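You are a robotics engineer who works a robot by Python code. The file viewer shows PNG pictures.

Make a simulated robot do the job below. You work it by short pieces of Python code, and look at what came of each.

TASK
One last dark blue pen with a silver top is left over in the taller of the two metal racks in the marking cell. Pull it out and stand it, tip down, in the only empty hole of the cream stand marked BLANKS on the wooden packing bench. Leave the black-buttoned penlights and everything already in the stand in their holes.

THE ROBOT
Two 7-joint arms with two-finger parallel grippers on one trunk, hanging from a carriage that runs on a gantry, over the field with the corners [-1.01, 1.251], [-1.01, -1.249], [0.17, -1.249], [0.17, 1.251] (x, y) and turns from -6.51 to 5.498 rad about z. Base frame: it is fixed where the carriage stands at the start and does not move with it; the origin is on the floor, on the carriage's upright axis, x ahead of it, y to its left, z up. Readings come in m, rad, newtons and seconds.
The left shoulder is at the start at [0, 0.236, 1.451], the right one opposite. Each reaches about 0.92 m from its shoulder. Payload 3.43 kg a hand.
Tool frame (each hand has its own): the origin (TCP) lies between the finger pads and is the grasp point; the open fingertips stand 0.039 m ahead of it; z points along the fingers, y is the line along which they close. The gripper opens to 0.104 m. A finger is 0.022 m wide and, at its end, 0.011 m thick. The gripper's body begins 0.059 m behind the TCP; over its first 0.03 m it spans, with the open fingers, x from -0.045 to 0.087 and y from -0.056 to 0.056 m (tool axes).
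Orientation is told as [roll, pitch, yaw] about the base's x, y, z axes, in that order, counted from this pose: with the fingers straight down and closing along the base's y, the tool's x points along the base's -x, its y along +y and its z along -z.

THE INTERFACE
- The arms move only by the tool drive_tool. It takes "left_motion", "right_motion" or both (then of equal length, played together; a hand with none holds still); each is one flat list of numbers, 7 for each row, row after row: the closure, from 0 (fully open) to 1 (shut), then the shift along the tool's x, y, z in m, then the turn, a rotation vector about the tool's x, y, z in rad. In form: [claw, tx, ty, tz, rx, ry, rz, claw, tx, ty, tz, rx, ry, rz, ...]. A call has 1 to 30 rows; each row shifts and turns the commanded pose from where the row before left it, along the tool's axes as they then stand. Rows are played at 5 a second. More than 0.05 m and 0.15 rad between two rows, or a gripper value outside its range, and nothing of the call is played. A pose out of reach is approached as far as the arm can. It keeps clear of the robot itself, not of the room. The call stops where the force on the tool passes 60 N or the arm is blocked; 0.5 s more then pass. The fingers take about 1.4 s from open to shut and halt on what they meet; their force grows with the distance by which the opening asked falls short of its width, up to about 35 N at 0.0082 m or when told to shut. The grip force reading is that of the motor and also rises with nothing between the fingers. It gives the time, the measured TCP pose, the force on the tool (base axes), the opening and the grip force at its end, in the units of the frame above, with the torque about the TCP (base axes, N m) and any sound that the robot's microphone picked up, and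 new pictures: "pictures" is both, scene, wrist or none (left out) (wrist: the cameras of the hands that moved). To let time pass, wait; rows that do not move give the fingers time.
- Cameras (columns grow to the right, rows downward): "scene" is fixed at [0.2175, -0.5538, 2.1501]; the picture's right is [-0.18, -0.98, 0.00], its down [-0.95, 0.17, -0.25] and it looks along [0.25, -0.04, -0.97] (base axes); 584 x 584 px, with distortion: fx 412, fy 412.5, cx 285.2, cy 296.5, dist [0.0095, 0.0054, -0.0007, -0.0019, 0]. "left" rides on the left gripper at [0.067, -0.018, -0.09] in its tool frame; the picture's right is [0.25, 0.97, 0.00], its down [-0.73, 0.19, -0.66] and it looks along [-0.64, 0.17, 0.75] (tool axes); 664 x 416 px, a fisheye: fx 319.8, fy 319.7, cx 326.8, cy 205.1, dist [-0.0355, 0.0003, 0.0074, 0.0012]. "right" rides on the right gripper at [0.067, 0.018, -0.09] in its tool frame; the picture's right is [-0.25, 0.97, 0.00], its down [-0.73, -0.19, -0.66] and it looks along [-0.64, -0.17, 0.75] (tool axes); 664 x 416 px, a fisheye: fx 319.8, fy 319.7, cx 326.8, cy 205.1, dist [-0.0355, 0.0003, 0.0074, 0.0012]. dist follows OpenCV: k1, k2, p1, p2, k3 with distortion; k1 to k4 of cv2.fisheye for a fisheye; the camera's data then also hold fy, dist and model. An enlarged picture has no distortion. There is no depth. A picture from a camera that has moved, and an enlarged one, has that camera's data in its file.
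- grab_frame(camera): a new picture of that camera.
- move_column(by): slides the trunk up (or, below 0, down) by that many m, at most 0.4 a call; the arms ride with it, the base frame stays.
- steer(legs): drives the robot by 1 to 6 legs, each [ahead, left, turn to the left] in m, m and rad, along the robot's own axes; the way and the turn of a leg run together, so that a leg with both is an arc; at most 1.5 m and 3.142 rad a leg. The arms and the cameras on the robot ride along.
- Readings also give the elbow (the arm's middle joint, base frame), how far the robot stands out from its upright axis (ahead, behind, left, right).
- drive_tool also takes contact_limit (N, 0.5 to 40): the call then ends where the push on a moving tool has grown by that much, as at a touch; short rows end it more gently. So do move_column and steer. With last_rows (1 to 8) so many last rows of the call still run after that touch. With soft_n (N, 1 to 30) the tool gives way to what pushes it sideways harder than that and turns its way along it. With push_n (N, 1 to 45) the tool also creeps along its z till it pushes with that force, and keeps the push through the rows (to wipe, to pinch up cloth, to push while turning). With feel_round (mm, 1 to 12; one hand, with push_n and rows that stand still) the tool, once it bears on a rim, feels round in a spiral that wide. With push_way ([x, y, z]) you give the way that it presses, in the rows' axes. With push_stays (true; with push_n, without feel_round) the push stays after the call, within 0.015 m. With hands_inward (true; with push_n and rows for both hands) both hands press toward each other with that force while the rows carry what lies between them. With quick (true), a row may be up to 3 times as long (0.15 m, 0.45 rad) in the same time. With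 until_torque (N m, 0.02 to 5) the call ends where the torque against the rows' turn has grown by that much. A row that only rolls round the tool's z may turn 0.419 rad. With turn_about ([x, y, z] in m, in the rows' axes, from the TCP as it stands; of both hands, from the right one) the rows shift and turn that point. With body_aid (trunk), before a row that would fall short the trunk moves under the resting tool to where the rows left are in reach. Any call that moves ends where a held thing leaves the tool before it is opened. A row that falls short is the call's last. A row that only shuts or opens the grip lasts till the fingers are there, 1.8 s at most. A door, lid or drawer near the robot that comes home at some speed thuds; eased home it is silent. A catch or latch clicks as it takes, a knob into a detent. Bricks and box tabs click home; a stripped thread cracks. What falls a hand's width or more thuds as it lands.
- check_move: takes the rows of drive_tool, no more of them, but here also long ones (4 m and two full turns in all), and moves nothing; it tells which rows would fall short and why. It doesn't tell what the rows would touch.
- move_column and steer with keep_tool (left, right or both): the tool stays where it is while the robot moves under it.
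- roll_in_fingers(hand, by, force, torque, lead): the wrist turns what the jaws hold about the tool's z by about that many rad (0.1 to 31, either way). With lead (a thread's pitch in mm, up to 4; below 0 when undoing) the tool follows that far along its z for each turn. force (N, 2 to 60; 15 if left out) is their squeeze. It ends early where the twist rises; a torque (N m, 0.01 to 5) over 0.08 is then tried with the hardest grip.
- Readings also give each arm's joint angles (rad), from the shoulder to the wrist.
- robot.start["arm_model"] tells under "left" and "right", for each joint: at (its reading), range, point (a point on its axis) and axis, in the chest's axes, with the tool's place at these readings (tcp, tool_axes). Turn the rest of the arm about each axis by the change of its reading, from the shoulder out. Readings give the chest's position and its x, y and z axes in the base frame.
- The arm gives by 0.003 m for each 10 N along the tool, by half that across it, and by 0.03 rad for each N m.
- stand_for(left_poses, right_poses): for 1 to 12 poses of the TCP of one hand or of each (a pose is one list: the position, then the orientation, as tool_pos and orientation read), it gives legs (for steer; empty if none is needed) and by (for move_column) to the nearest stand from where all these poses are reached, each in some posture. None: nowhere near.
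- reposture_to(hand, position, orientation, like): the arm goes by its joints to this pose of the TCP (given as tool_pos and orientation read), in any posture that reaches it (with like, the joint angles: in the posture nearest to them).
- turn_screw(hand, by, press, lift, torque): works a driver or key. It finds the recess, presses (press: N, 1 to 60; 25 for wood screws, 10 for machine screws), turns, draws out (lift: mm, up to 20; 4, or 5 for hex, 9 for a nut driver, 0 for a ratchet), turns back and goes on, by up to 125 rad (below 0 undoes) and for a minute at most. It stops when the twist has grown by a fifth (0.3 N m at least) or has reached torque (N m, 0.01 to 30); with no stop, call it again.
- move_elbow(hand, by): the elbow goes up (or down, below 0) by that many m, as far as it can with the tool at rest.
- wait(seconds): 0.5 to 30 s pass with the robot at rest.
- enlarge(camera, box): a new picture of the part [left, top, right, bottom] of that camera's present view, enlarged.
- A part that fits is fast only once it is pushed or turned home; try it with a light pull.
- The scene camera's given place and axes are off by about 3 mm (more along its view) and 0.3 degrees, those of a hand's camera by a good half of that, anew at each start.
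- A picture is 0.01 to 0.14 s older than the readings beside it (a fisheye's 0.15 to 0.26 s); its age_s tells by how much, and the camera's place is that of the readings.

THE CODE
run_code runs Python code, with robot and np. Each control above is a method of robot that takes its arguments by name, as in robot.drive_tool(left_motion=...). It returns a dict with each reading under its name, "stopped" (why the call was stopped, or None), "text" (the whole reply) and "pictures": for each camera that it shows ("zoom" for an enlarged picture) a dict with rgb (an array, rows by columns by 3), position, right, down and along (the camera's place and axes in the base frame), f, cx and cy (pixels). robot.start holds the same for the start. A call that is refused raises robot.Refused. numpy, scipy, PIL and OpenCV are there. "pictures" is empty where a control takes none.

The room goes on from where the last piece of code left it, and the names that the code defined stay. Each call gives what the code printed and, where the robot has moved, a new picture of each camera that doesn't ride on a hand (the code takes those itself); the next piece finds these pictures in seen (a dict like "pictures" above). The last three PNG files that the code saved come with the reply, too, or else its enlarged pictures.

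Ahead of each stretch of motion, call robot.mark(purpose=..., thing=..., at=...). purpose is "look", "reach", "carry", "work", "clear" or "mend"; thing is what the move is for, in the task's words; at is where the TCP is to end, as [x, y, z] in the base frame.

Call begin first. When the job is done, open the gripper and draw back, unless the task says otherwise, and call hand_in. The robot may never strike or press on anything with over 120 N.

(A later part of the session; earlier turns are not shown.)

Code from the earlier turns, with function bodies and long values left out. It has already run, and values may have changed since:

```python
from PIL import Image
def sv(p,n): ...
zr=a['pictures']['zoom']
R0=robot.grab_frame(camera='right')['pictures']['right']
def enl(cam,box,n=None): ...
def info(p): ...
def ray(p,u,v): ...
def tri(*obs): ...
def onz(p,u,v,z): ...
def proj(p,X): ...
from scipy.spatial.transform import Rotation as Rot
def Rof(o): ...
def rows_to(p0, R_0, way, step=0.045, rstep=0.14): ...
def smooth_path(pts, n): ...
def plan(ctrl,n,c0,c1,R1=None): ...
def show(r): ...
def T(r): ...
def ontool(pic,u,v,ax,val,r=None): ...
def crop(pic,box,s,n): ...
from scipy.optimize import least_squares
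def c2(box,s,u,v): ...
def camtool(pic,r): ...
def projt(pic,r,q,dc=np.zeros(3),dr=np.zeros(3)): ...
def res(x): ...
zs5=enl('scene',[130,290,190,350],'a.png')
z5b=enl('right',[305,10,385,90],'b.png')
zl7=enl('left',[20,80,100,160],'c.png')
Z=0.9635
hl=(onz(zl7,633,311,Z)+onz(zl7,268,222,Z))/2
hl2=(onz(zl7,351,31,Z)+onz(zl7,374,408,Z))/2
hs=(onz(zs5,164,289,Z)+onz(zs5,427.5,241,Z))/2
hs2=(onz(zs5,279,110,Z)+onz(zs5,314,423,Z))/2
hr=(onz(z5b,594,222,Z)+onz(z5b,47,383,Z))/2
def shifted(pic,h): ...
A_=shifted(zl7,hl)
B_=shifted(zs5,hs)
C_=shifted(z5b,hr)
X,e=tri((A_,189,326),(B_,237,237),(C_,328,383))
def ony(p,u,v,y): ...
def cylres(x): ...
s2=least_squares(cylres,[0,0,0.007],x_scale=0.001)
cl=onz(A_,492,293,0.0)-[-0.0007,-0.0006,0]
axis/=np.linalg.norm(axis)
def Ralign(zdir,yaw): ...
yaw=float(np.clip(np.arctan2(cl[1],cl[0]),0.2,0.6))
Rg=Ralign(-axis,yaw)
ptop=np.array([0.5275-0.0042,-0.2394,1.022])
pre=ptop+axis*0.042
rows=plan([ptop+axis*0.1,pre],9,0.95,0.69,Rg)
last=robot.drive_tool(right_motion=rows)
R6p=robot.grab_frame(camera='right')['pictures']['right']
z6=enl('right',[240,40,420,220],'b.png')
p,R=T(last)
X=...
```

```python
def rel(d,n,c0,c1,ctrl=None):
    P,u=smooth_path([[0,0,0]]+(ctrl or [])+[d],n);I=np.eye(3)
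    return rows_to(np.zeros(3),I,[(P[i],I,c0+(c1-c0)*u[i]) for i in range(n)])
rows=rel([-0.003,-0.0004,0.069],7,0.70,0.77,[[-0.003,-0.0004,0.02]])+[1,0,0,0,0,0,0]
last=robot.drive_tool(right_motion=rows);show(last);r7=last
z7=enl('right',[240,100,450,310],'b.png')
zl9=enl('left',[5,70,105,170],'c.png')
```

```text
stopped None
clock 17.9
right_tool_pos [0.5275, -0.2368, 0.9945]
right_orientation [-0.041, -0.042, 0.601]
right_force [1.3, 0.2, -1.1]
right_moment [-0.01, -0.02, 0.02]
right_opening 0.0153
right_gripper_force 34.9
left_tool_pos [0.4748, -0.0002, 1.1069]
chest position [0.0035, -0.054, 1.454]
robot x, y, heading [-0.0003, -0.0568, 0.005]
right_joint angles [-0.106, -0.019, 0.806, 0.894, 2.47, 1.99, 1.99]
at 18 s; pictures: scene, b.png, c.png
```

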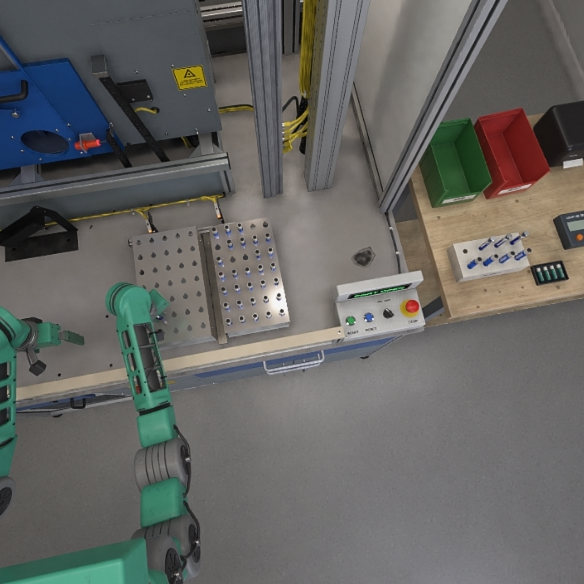

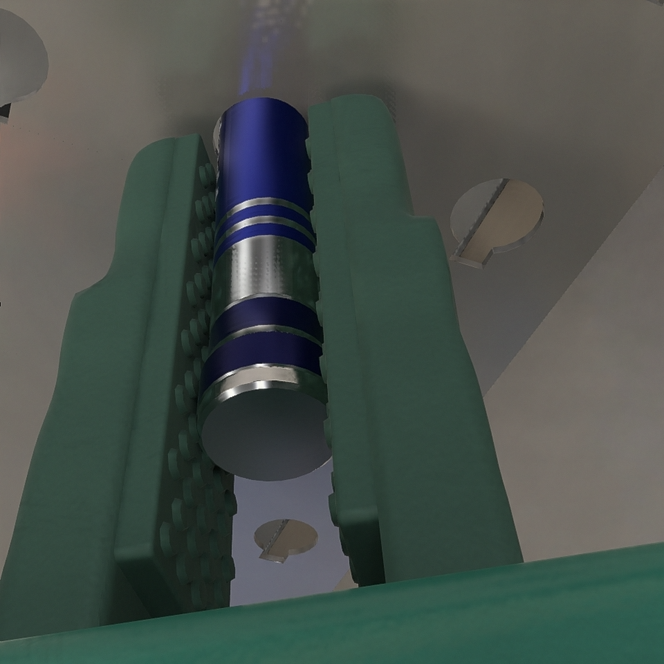

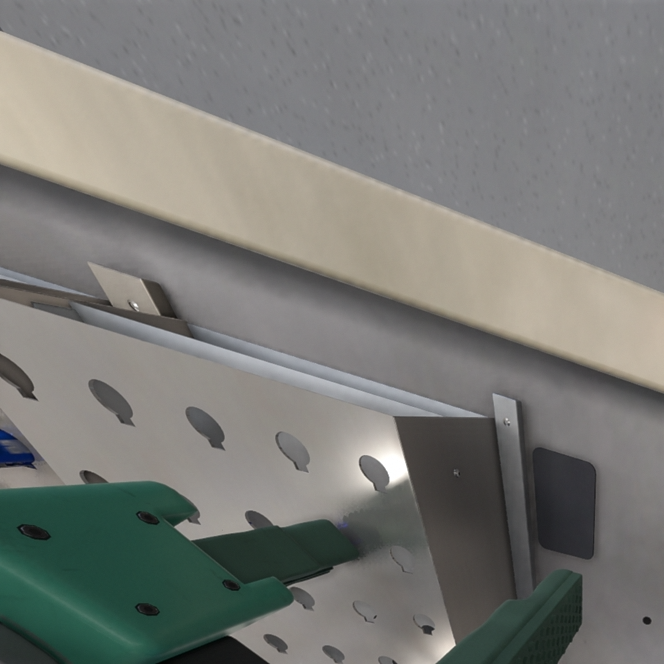

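```python
print('penlight top',tri((zr,351,393),(R0,318,176)))
p,R=T(last)
Rup=Rof([0,0,0.6]);rv=Rot.from_matrix(R.T@Rup).as_rotvec()
n=14;u=np.arange(1,n+1)/n;u=u*u*(3-2*u);H=0.15
way=[]
for ui in u:
    h=H*ui;w=np.clip((h-0.09)/(H-0.09),0,1)
    way.append((p-R[:,2]*h,R@Rot.from_rotvec(rv*w).as_matrix(),1.0))
robot.mark(purpose='work',thing='dark blue pen with a silver top',at=[float(x) for x in way[-1][0]])
last=robot.drive_tool(right_motion=rows_to(p,R,way));show(last);r8=last
z8=enl('right',[230,55,440,265],'b.png')
zl10=enl('left',[0,90,120,210],'c.png')
zs8=enl('scene',[120,285,180,345],'a.png')
```

```text
penlight top (array([ 0.4745, -0.4321,  0.9705]), [0.0009, 0.0009])
stopped None
clock 21.0
right_tool_pos [0.5179, -0.2359, 1.1439]
right_orientation [0.002, -0.005, 0.601]
right_force [0.1, -0.7, 0.9]
right_moment [0.01, 0.0, -0.03]
right_opening 0.0153
right_gripper_force 34.3
left_tool_pos [0.4746, -0.0001, 1.1069]
chest position [0.0035, -0.0542, 1.456]
robot x, y, heading [-0.0003, -0.0568, 0.005]
right_joint angles [-0.103, -0.052, 1.176, 0.817, 2.149, 2.515, 1.649]
at 21 s; pictures: scene, b.png, c.png, a.png
```

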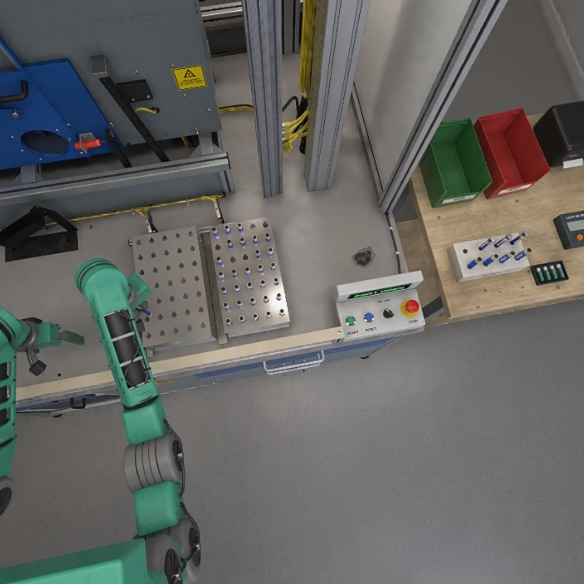

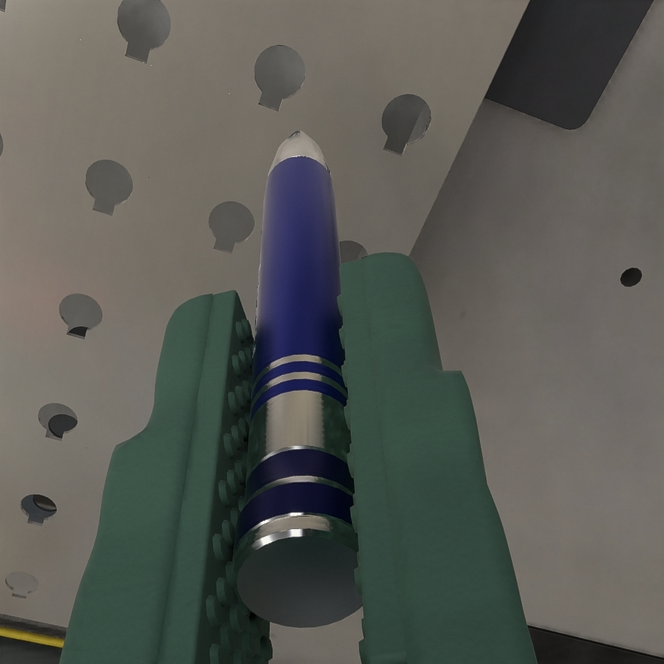

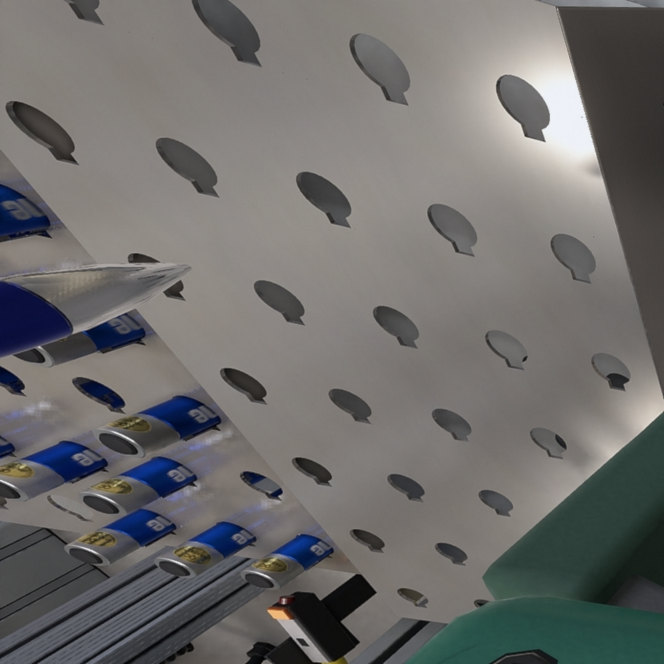

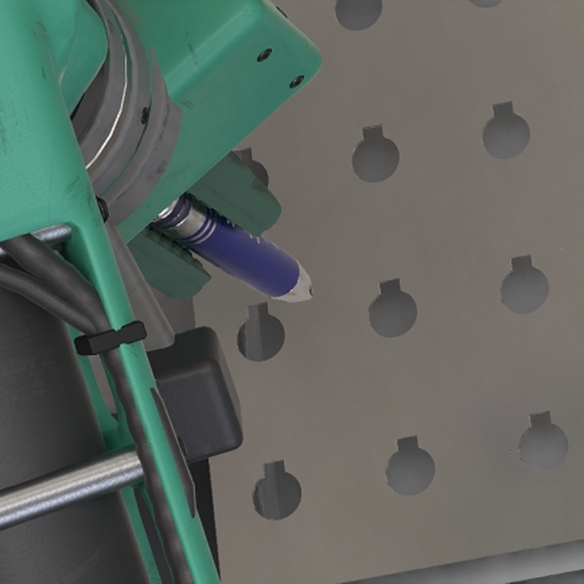

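```python
p,R=T(last)
X,e=tri((z8,299,130),(zl10,191,267));print(X,e,R.T@(X-p))
X2,e=tri((zs8,313,297),(zl10,191,267));print(X2,e,R.T@(X2-p))
print('top',ontool(z8,301,584,2,-0.025),ontool(z7,267,435,2,-0.025,r7))
h=last['robot x, y, heading'][2]
d=np.array([0.566,-1.175])-X[:2]
leg=[float(np.cos(h)*d[0]+np.sin(h)*d[1]),float(-np.sin(h)*d[0]+np.cos(h)*d[1]),0.0];print(leg)
assert X[2]>1.02
robot.mark(purpose='carry',thing='dark blue pen with a silver top',at=[0.565,-1.178,1.016])
last=robot.steer(legs=[leg]);show(last);r9=last
R9p=robot.grab_frame(camera='right')['pictures']['right'];sv(R9p,'a.png')
L9p=robot.grab_frame(camera='left')['pictures']['left']
z9=enl('right',[240,0,420,180],'b.png')
zl11=enl('left',[0,60,120,180],'c.png')
```

```text
[ 0.5171 -0.2372  1.0374] [0.0012, 0.0012] [ 0.0019 -0.0009  0.1065]
[ 0.5139 -0.2358  1.038 ] [0.0013, 0.0013] [0.0038 0.0021 0.1059]
top [-0.001 -0.001 -0.025] [-0.0007 -0.0004 -0.025 ]
[0.04421456318808948, -0.9380015244198916, 0.0]
stopped None
clock 26.0
right_tool_pos [0.5804, -1.1636, 1.1448]
right_orientation [0.001, -0.005, 0.627]
right_force [-0.5, 0.5, 0.1]
right_moment [-0.04, 0.04, 0.02]
right_opening 0.0153
right_gripper_force 35.0
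left_tool_pos [0.5317, -0.9297, 1.1054]
chest position [0.0588, -0.9942, 1.4553]
robot x, y, heading [0.0616, -0.9951, 0.03]
right_joint angles [-0.103, -0.054, 1.178, 0.817, 2.147, 2.517, 1.648]
at 26 s; pictures: scene, a.png, b.png, c.png
```

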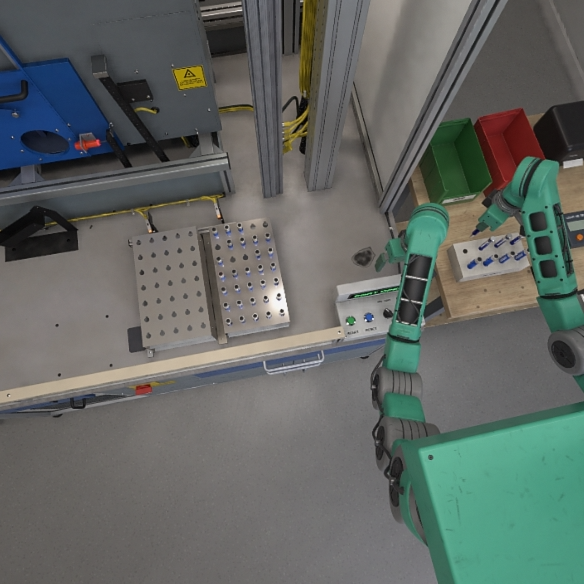

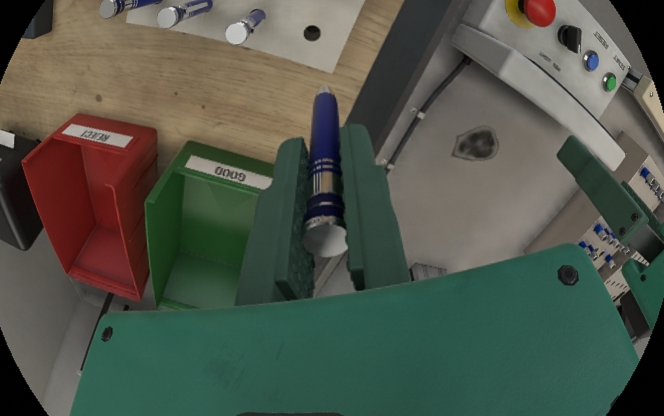

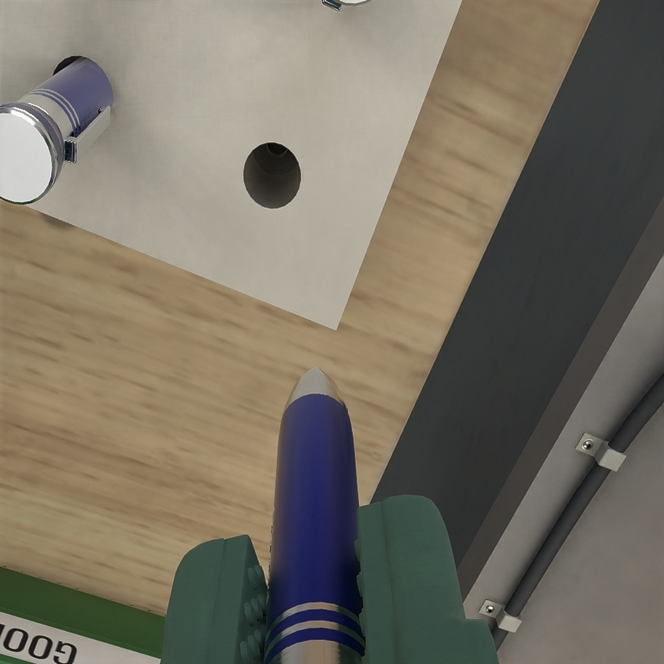

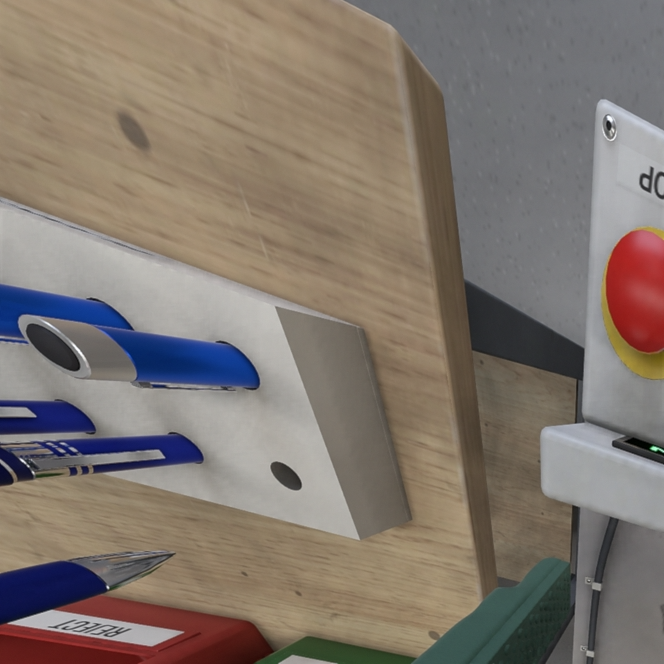

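```python
zs9=enl('scene',[450,205,510,265],'a.png')
p,R=T(last)
tip,e=tri((z9,316,367),(zl11,176,553));print('tip',tip,e,R.T@(tip-p))
hole,e=tri((z9,272,175.5),(zl11,286,476));print('hole',hole,e,hole-tip)
print('corner',tri((z9,337,330),(zl11,361,540)))
print('hole d',np.linalg.norm(onz(z9,243.5,175.5,hole[2])-onz(z9,301,175.5,hole[2])))
print(proj(zs9,tip),proj(zs9,hole))
z9b=enl('right',[230,65,440,275],'b.png')
zl12=enl('left',[0,110,70,180],'c.png')
```

```text
tip [ 0.5789 -1.164   1.0392] [0.0009, 0.0009] [0.002  0.0004 0.1056]
hole [ 0.5646 -1.1815  0.9555] [0.0014, 0.0014] [-0.0143 -0.0175 -0.0836]
corner (array([ 0.5943, -1.1514,  0.9552]), [0.0013, 0.0013])
hole d 0.014905141385310735
[196.9978 308.3749] [148.5267 443.6582]
at 26 s; pictures: a.png, b.png, c.png
```

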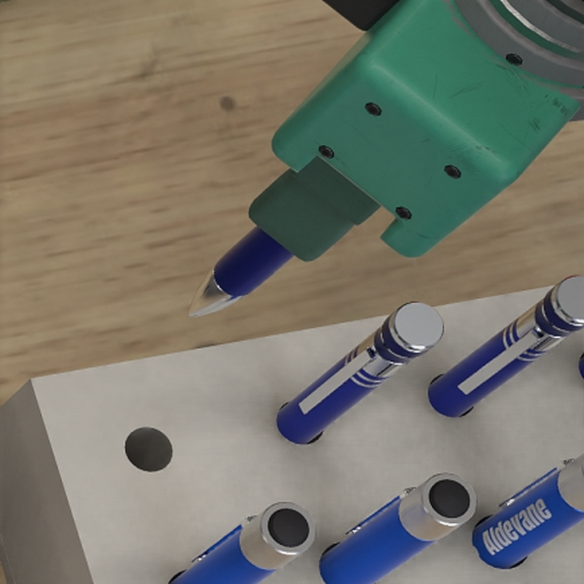

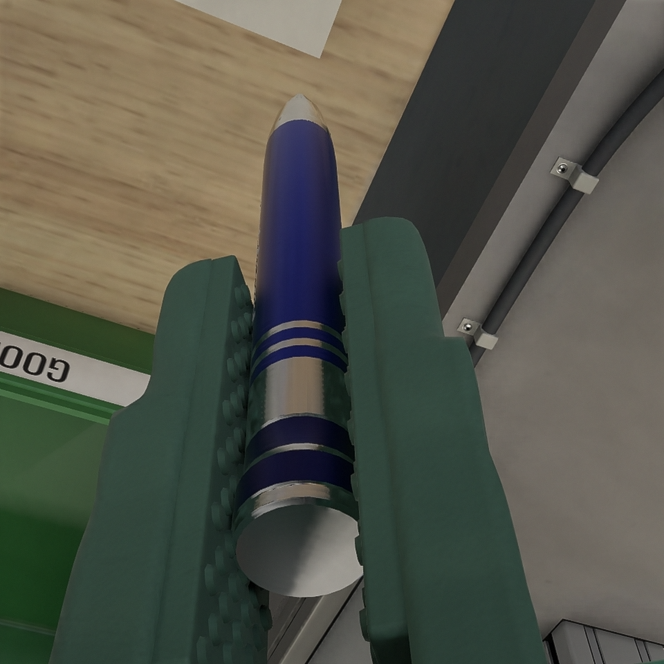

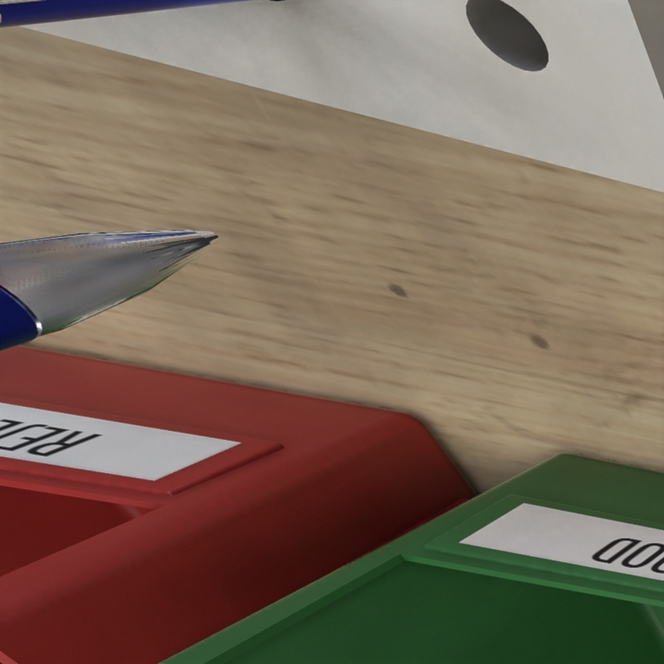

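```python
def plane(pic,t,e1,e2):
    dt=ray(pic,*t)[1];m=ray(pic,*e1)[1]+ray(pic,*e2)[1];n=np.cross(dt,m);return n/np.linalg.norm(n)
n1=plane(zs9,(189,317),(257,226),(294,258))
n3=plane(z9b,(300,94),(249,400),(349,400))
print(n1,n3)
a=np.cross(n1,n3);a/=a[2];print('axis scene/right',a)
def fitax(x):
    ax=np.array([x[0],x[1],1]);ax/=np.linalg.norm(ax);o=[]
    for pic,t,pts in [(zl11,(176,553),[(0,572),(0,622),(50,563),(70,603)]),(zs9,(189,317),[(257,226),(294,258)]),(z9b,(300,94),[(259,230),(254,330),(341,200),(262,180)])]:
        c,dt=ray(pic,*t);a0=c+dt*np.linalg.norm(tip-c)
        for u,v in pts:
            c,d=ray(pic,u,v);n=np.cross(d,ax);n/=np.linalg.norm(n);o.append(abs(n@(a0-c))-x[2])
    return np.array(o)*1000
s3=least_squares(fitax,[0,0,0.0065],x_scale=[.01,.01,.001]);print(s3.x,s3.fun)
def circ(x):
    return [ (np.linalg.norm(ontool(z9b,u,v,2,x[2])[:2]-x[:2])-0.0072)*1000 for u,v in [(236,548),(305,597),(260,587),(345,588),(300,502),(255,517),(345,511)]]
s4=least_squares(circ,[0,0,-0.025],x_scale=0.001);print(s4.x,s4.fun)
a=p+R@s4.x-tip;print(a/a[2],np.linalg.norm(a))
print('scene/left',tri((zs9,148.5,449),(zl11,286,476))[0]-tri((zs9,189,317),(zl11,176,553))[0])
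print('scene/right',tri((zs9,148.5,449),(z9,272,175.5))[0]-tri((zs9,189,317),(z9,316,367))[0])
```

```text
[-0.868  -0.4965 -0.0093] [ 0.3571 -0.9341 -0.0024]
axis scene/right [-0.0076 -0.0055  1.    ]
[-0.0145 -0.0035  0.0066] [ 0.2046 -0.5012 -0.3431 -0.1076  0.4611 -0.1043  0.1388 -0.1079  0.1465
  0.213 ]
[ 0.0001  0.0005 -0.0251] [-0.0837 -0.0189  0.1112 -0.0422  0.0637 -0.0307 -0.0031]
[0.0082 0.0049 1.    ] 0.13076428309803714
scene/left [-0.013  -0.0212 -0.0856]
scene/right [-0.0148 -0.0182 -0.0809]
at 26 s; pictures: none, as the robot has not moved
```

```python
p,R=T(last)
t=p+[-0.0142,-0.0183,-0.076]
rows=plan([t+[0,0,0.04],t],8,1,1)
print(robot.check_move(right_motion=rows+[1,0,0,0.065,0,0,0])['text'])
last=robot.drive_tool(right_motion=rows);show(last);r10=last
z10=enl('right',[290,45,360,115],'b.png')
zl13=enl('left',[35,90,95,150],'c.png')
zs10=enl('scene',[445,215,505,275],'a.png')
```

```text
every row is in reach
stopped None
clock 28.1
right_tool_pos [0.5658, -1.1816, 1.069]
right_orientation [0.002, -0.005, 0.624]
right_force [-0.1, -0.4, -0.4]
right_moment [0.0, -0.02, 0.0]
right_opening 0.0153
right_gripper_force 35.0
left_tool_pos [0.5315, -0.9301, 1.1052]
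chest position [0.0588, -0.9947, 1.4554]
robot x, y, heading [0.0616, -0.9954, 0.03]
right_joint angles [-0.07, -0.131, 1.016, 0.949, 2.297, 2.311, 1.765]
at 28 s; pictures: scene, b.png, c.png, a.png
```

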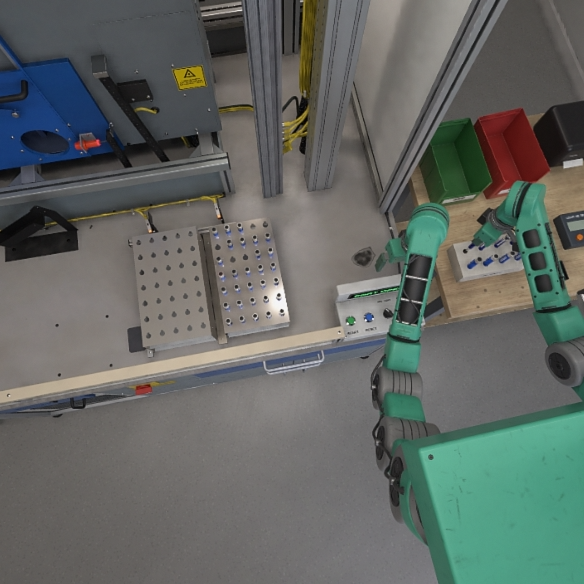

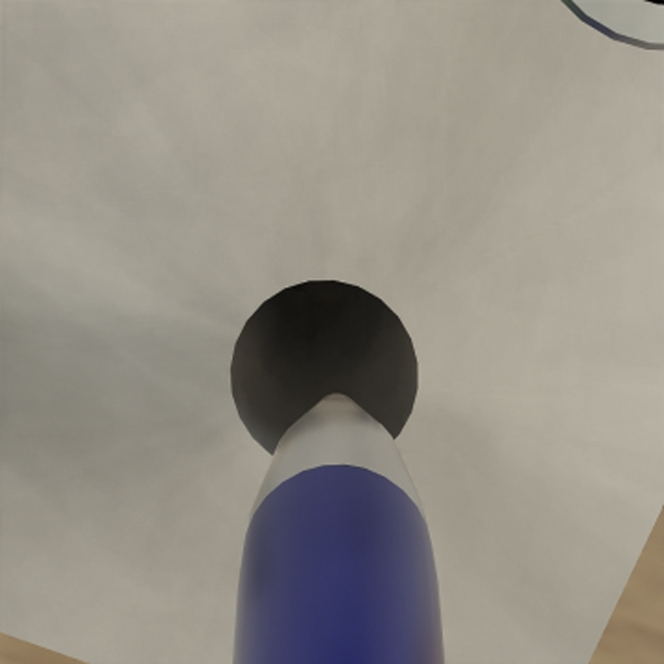

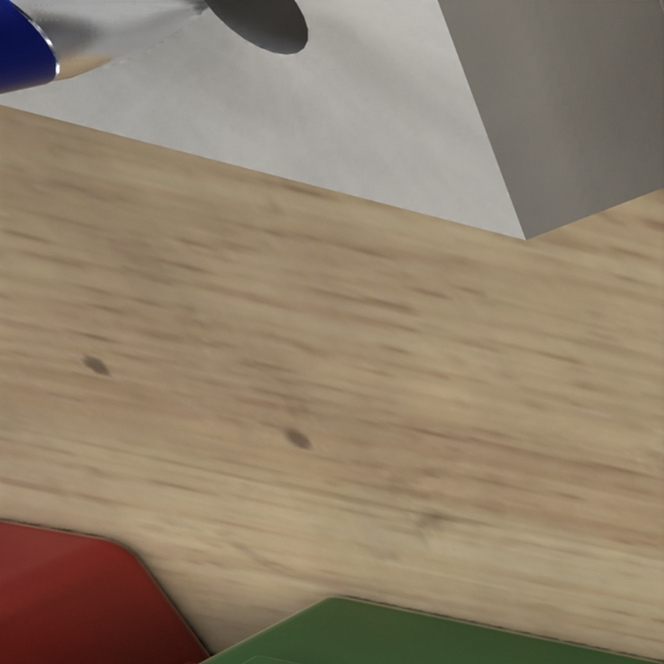

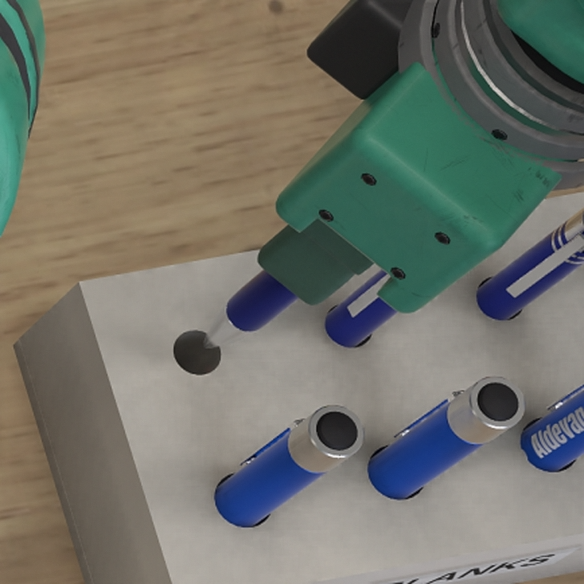

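```python
zl13=enl('left',[22,60,82,120],'c.png')
zs11=enl('scene',[452,238,478,264],'a.png')
sv(robot.grab_frame(camera='left')['pictures']['left'],'b.png')
```

```text
at 28 s; pictures: c.png, a.png, b.png
```

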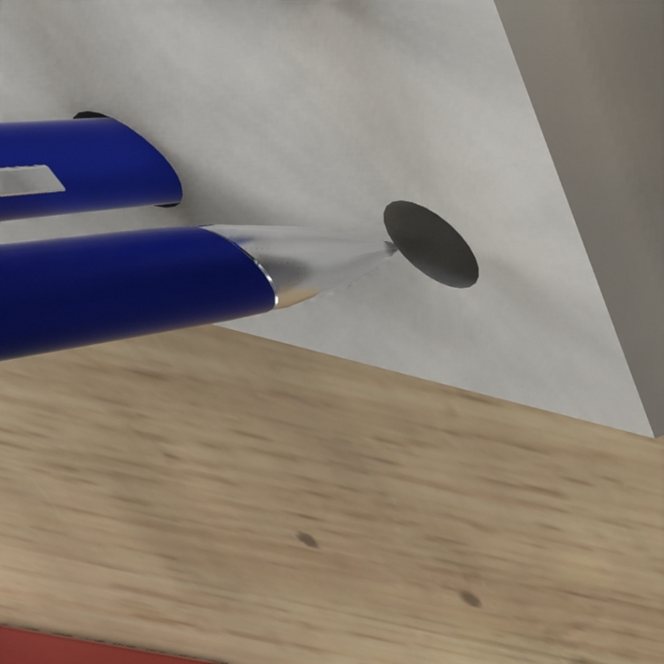

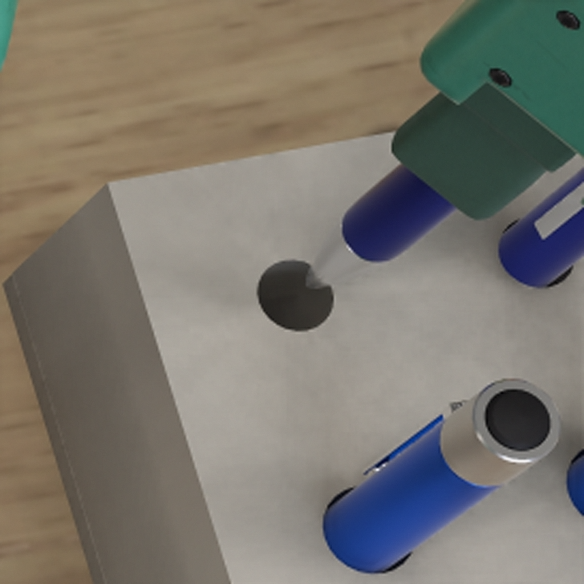

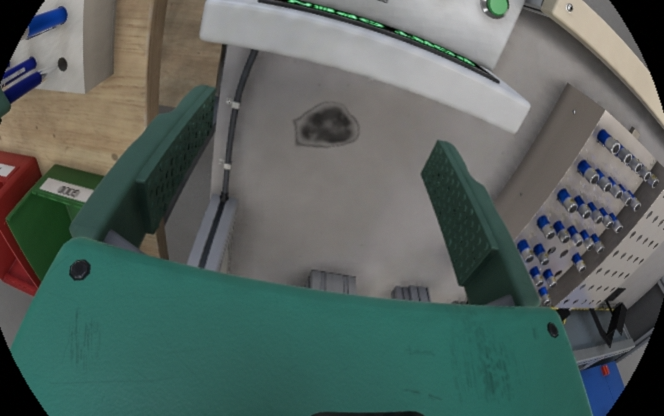

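```python
p,R=T(last)
tip,e=tri((z10,336,397),(zl13,400,248),(zs11,307,288));hole,e2=tri((z10,324.5,375),(zl13,431.5,244),(zs11,295.5,295.5))
d=hole-tip;print(d,tip,hole,e,e2)
assert np.linalg.norm(d[:2])<0.003
D=-d[2]+0.057;n=14
way=[(p+np.r_[d[:2]*min(1,(i+1)/2),-D*(i+1)/n],R,1.0) for i in range(n)]
robot.mark(purpose='carry',thing='dark blue pen with a silver top',at=[float(x) for x in way[-1][0]])
last=robot.drive_tool(right_motion=rows_to(p,R,way),contact_limit=4);show(last);r11=last
print('went',p[2]-last['right_tool_pos'][2],'depth',p[2]-last['right_tool_pos'][2]+d[2])
z11=enl('right',[180,40,460,320],'b.png')
zl14=enl('left',[0,30,120,150],'c.png')
zs12=enl('scene',[440,205,550,315],'a.png')
```

```text
[ 0.0008 -0.0007 -0.0069] [ 0.5633 -1.1819  0.9618] [ 0.564  -1.1826  0.9549] [0.0022, 0.0013, 0.0016] [0.0024, 0.0016, 0.0014]
stopped stopped in row 14 (right hand): the force on the tool changed by as much as was asked; the commanded pose now lies on the row's line, as far along as the tool got
clock 31.6
right_tool_pos [0.5671, -1.1839, 1.0086]
right_orientation [0.001, -0.005, 0.627]
right_force [0.5, -0.6, 1.0]
right_moment [0.03, -0.05, -0.01]
right_opening 0.0153
right_gripper_force 35.1
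left_tool_pos [0.5316, -0.9301, 1.1053]
chest position [0.0589, -0.9947, 1.4553]
robot x, y, heading [0.0616, -0.9954, 0.03]
right_joint angles [-0.068, -0.093, 0.866, 0.948, 2.412, 2.128, 1.876]
went 0.06040000000000001 depth 0.05348873351067307
at 32 s; pictures: scene, b.png, c.png, a.png
```

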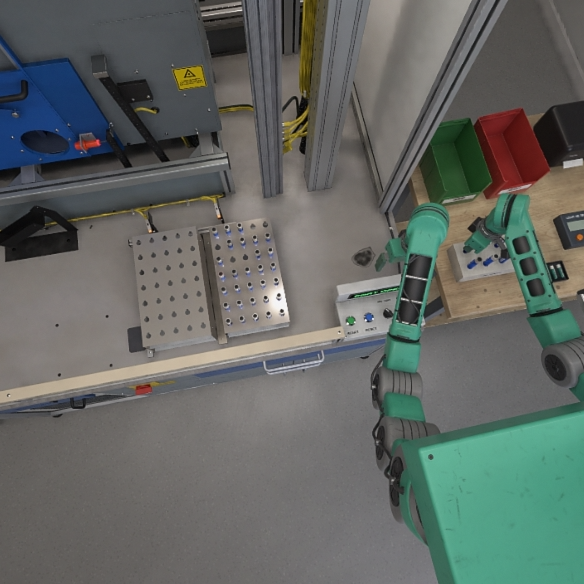

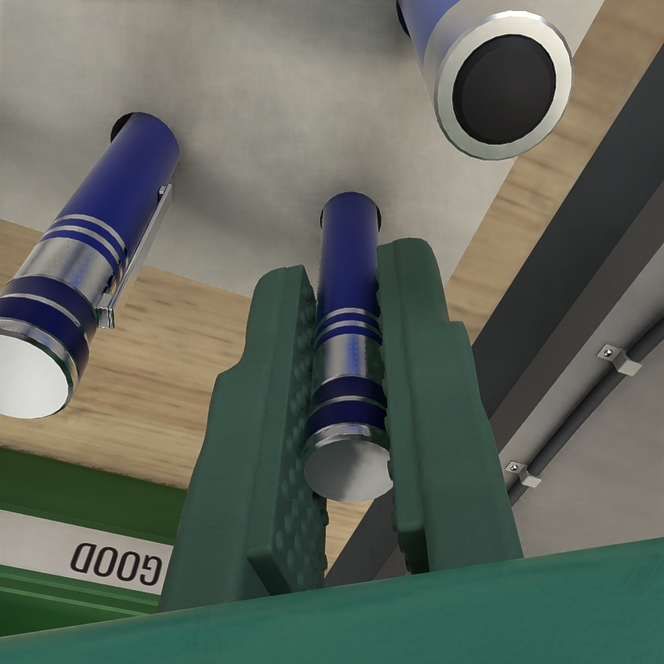

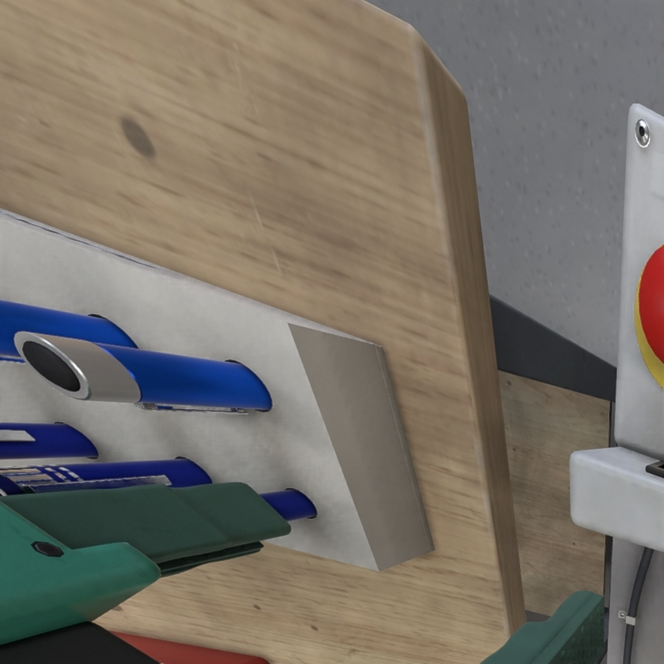

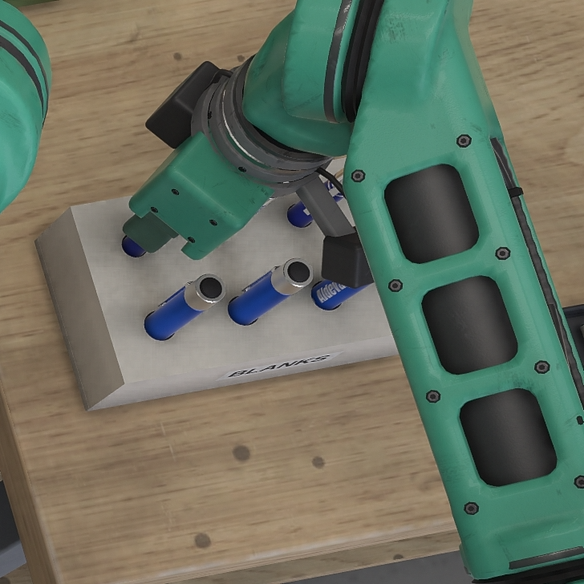

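```python
p,R=T(last)
robot.mark(purpose='clear',thing='dark blue pen with a silver top',at=[float(p[0]),float(p[1]),float(p[2]+0.16)])
n=11;u=np.arange(1,n+1)/n;u=u*u*(3-2*u)
way=[(p,R,0.7)]+[(p+[0,0,0.16*ui],R,float(0.7*(1-np.clip((0.16*ui-0.08)/0.07,0,1)))) for ui in u]
last=robot.drive_tool(right_motion=rows_to(p,R,way));print(last['text'])
z12=enl('right',[130,0,400,200],'b.png')
zl15=enl('left',[0,30,120,150],'c.png')
zs13=enl('scene',[440,205,550,315],'a.png')
```

```text
clock: 35.0
left_tool_pos: [0.5314, -0.9301, 1.1052]
left_orientation: [0.0, -0.001, 0.027]
left_force: [-0.8, -0.3, -0.9]
left_moment: [0.01, -0.03, -0.02]
left_opening: 0.1039
left_gripper_force: 0.1
left_joint angles: [-0.368, 0.279, 0.236, 1.541, 1.864, 2.841, 2.232]
left_elbow: [0.2025, -0.8105, 1.1784]
right_tool_pos: [0.5666, -1.1834, 1.1683]
right_orientation: [-0.004, -0.006, 0.623]
right_force: [0.1, 0.8, 0.6]
right_moment: [0.01, -0.02, -0.02]
right_opening: 0.1038
right_gripper_force: 0.0
right_joint angles: [-0.072, -0.119, 1.257, 0.86, 2.039, 2.646, 1.511]
right_elbow: [0.2065, -1.2189, 1.2623]
right joints allow a turn about the tool's z of: [1.571, -4.712]
trunk travel left (down, up): [-0.468, 0.172]
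robot x, y, heading: [0.0616, -0.9954, 0.03]
stands out: [0.563, 0.094, 0.328, 0.312]
chest position: [0.0588, -0.9947, 1.4553]
chest axes: [[0.9997, 0.0262, 0.0], [-0.0262, 0.9997, 0.0], [0.0, 0.0, 1.0]]
at 35 s; pictures: scene, b.png, c.png, a.png
```

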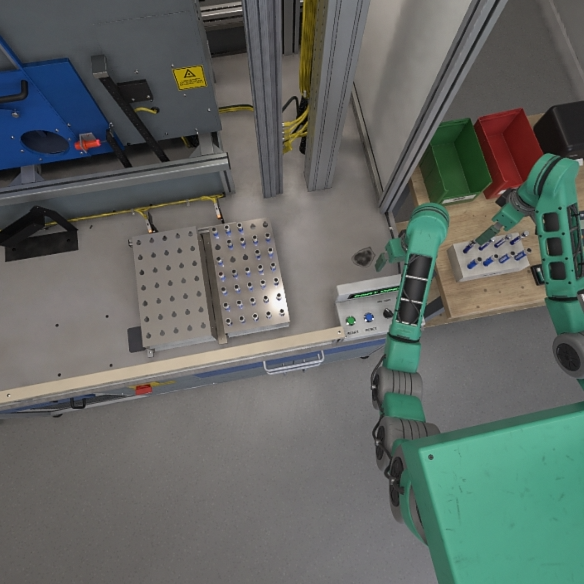

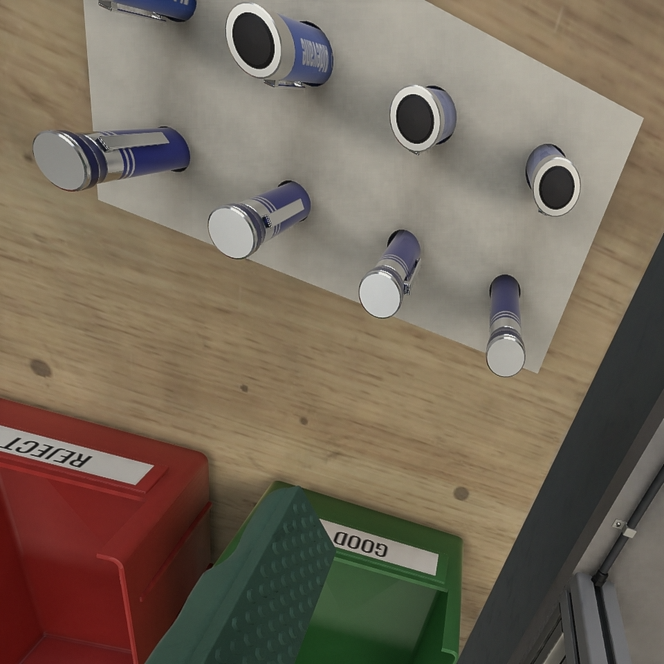

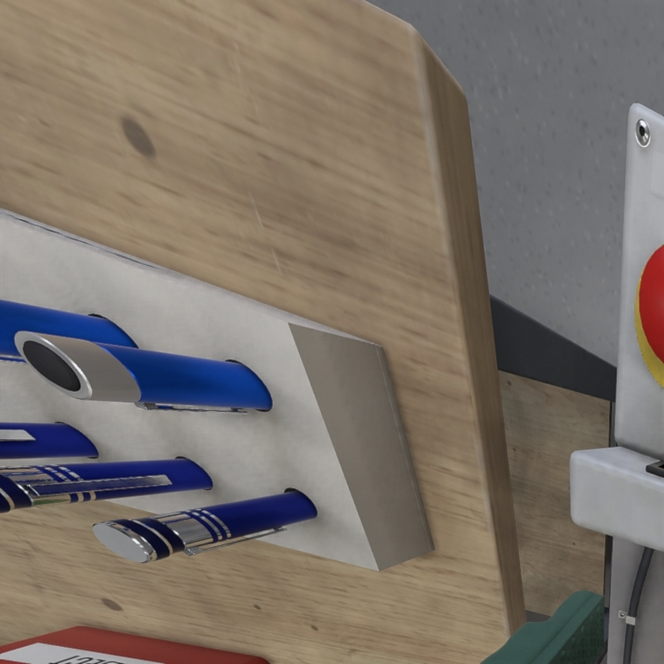

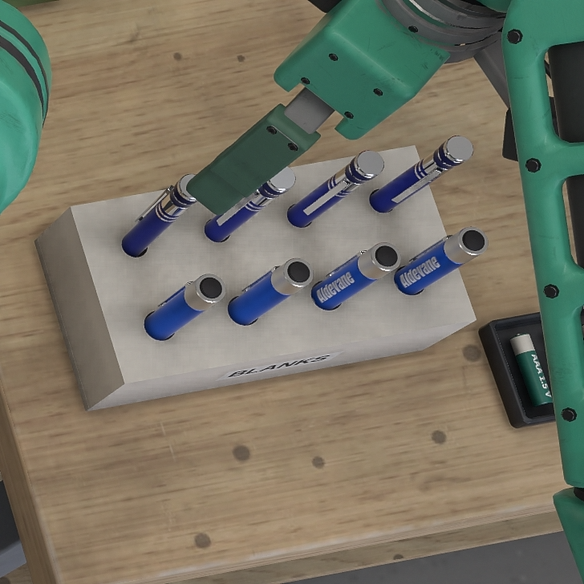

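```python
X,e=tri((z12,505,357),(zl15,118,542));print(X,e,'above stand',X[2]-hole[2],'(other pens 0.080)')
zr2=enl('scene',[120,200,300,380])
Image.fromarray(np.hstack([zr['rgb'],zr2['rgb']])).save('a.png')
```

```text
[ 0.5667 -1.182   1.0361] [0.0013, 0.0013] above stand 0.0812863117201148 (other pens 0.080)
at 35 s; pictures: a.png
```

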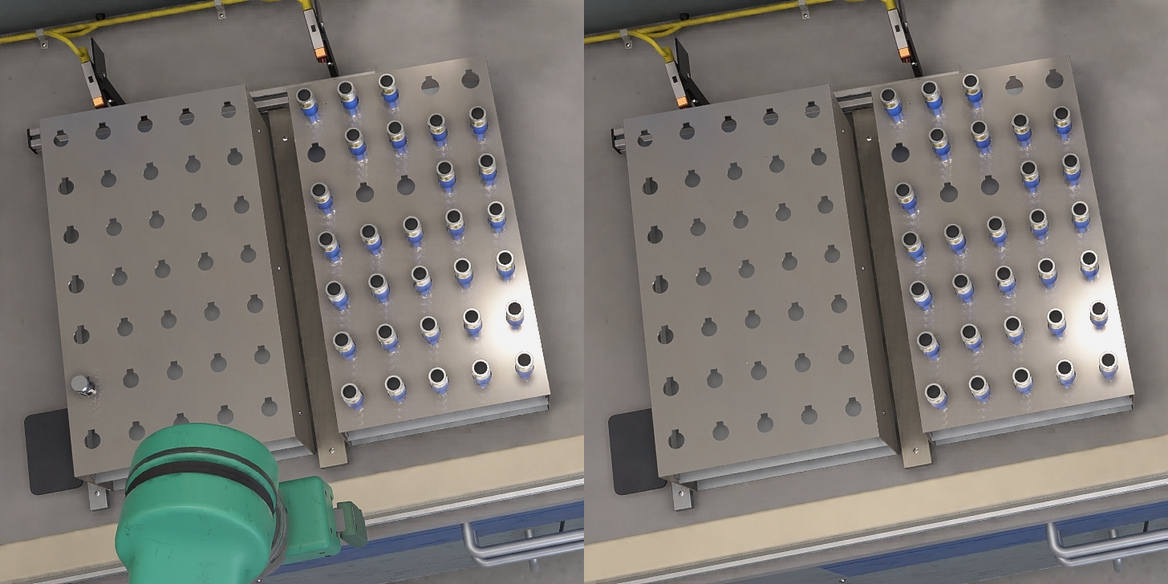

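Request:
hand_in()

```text
Handed in.
```

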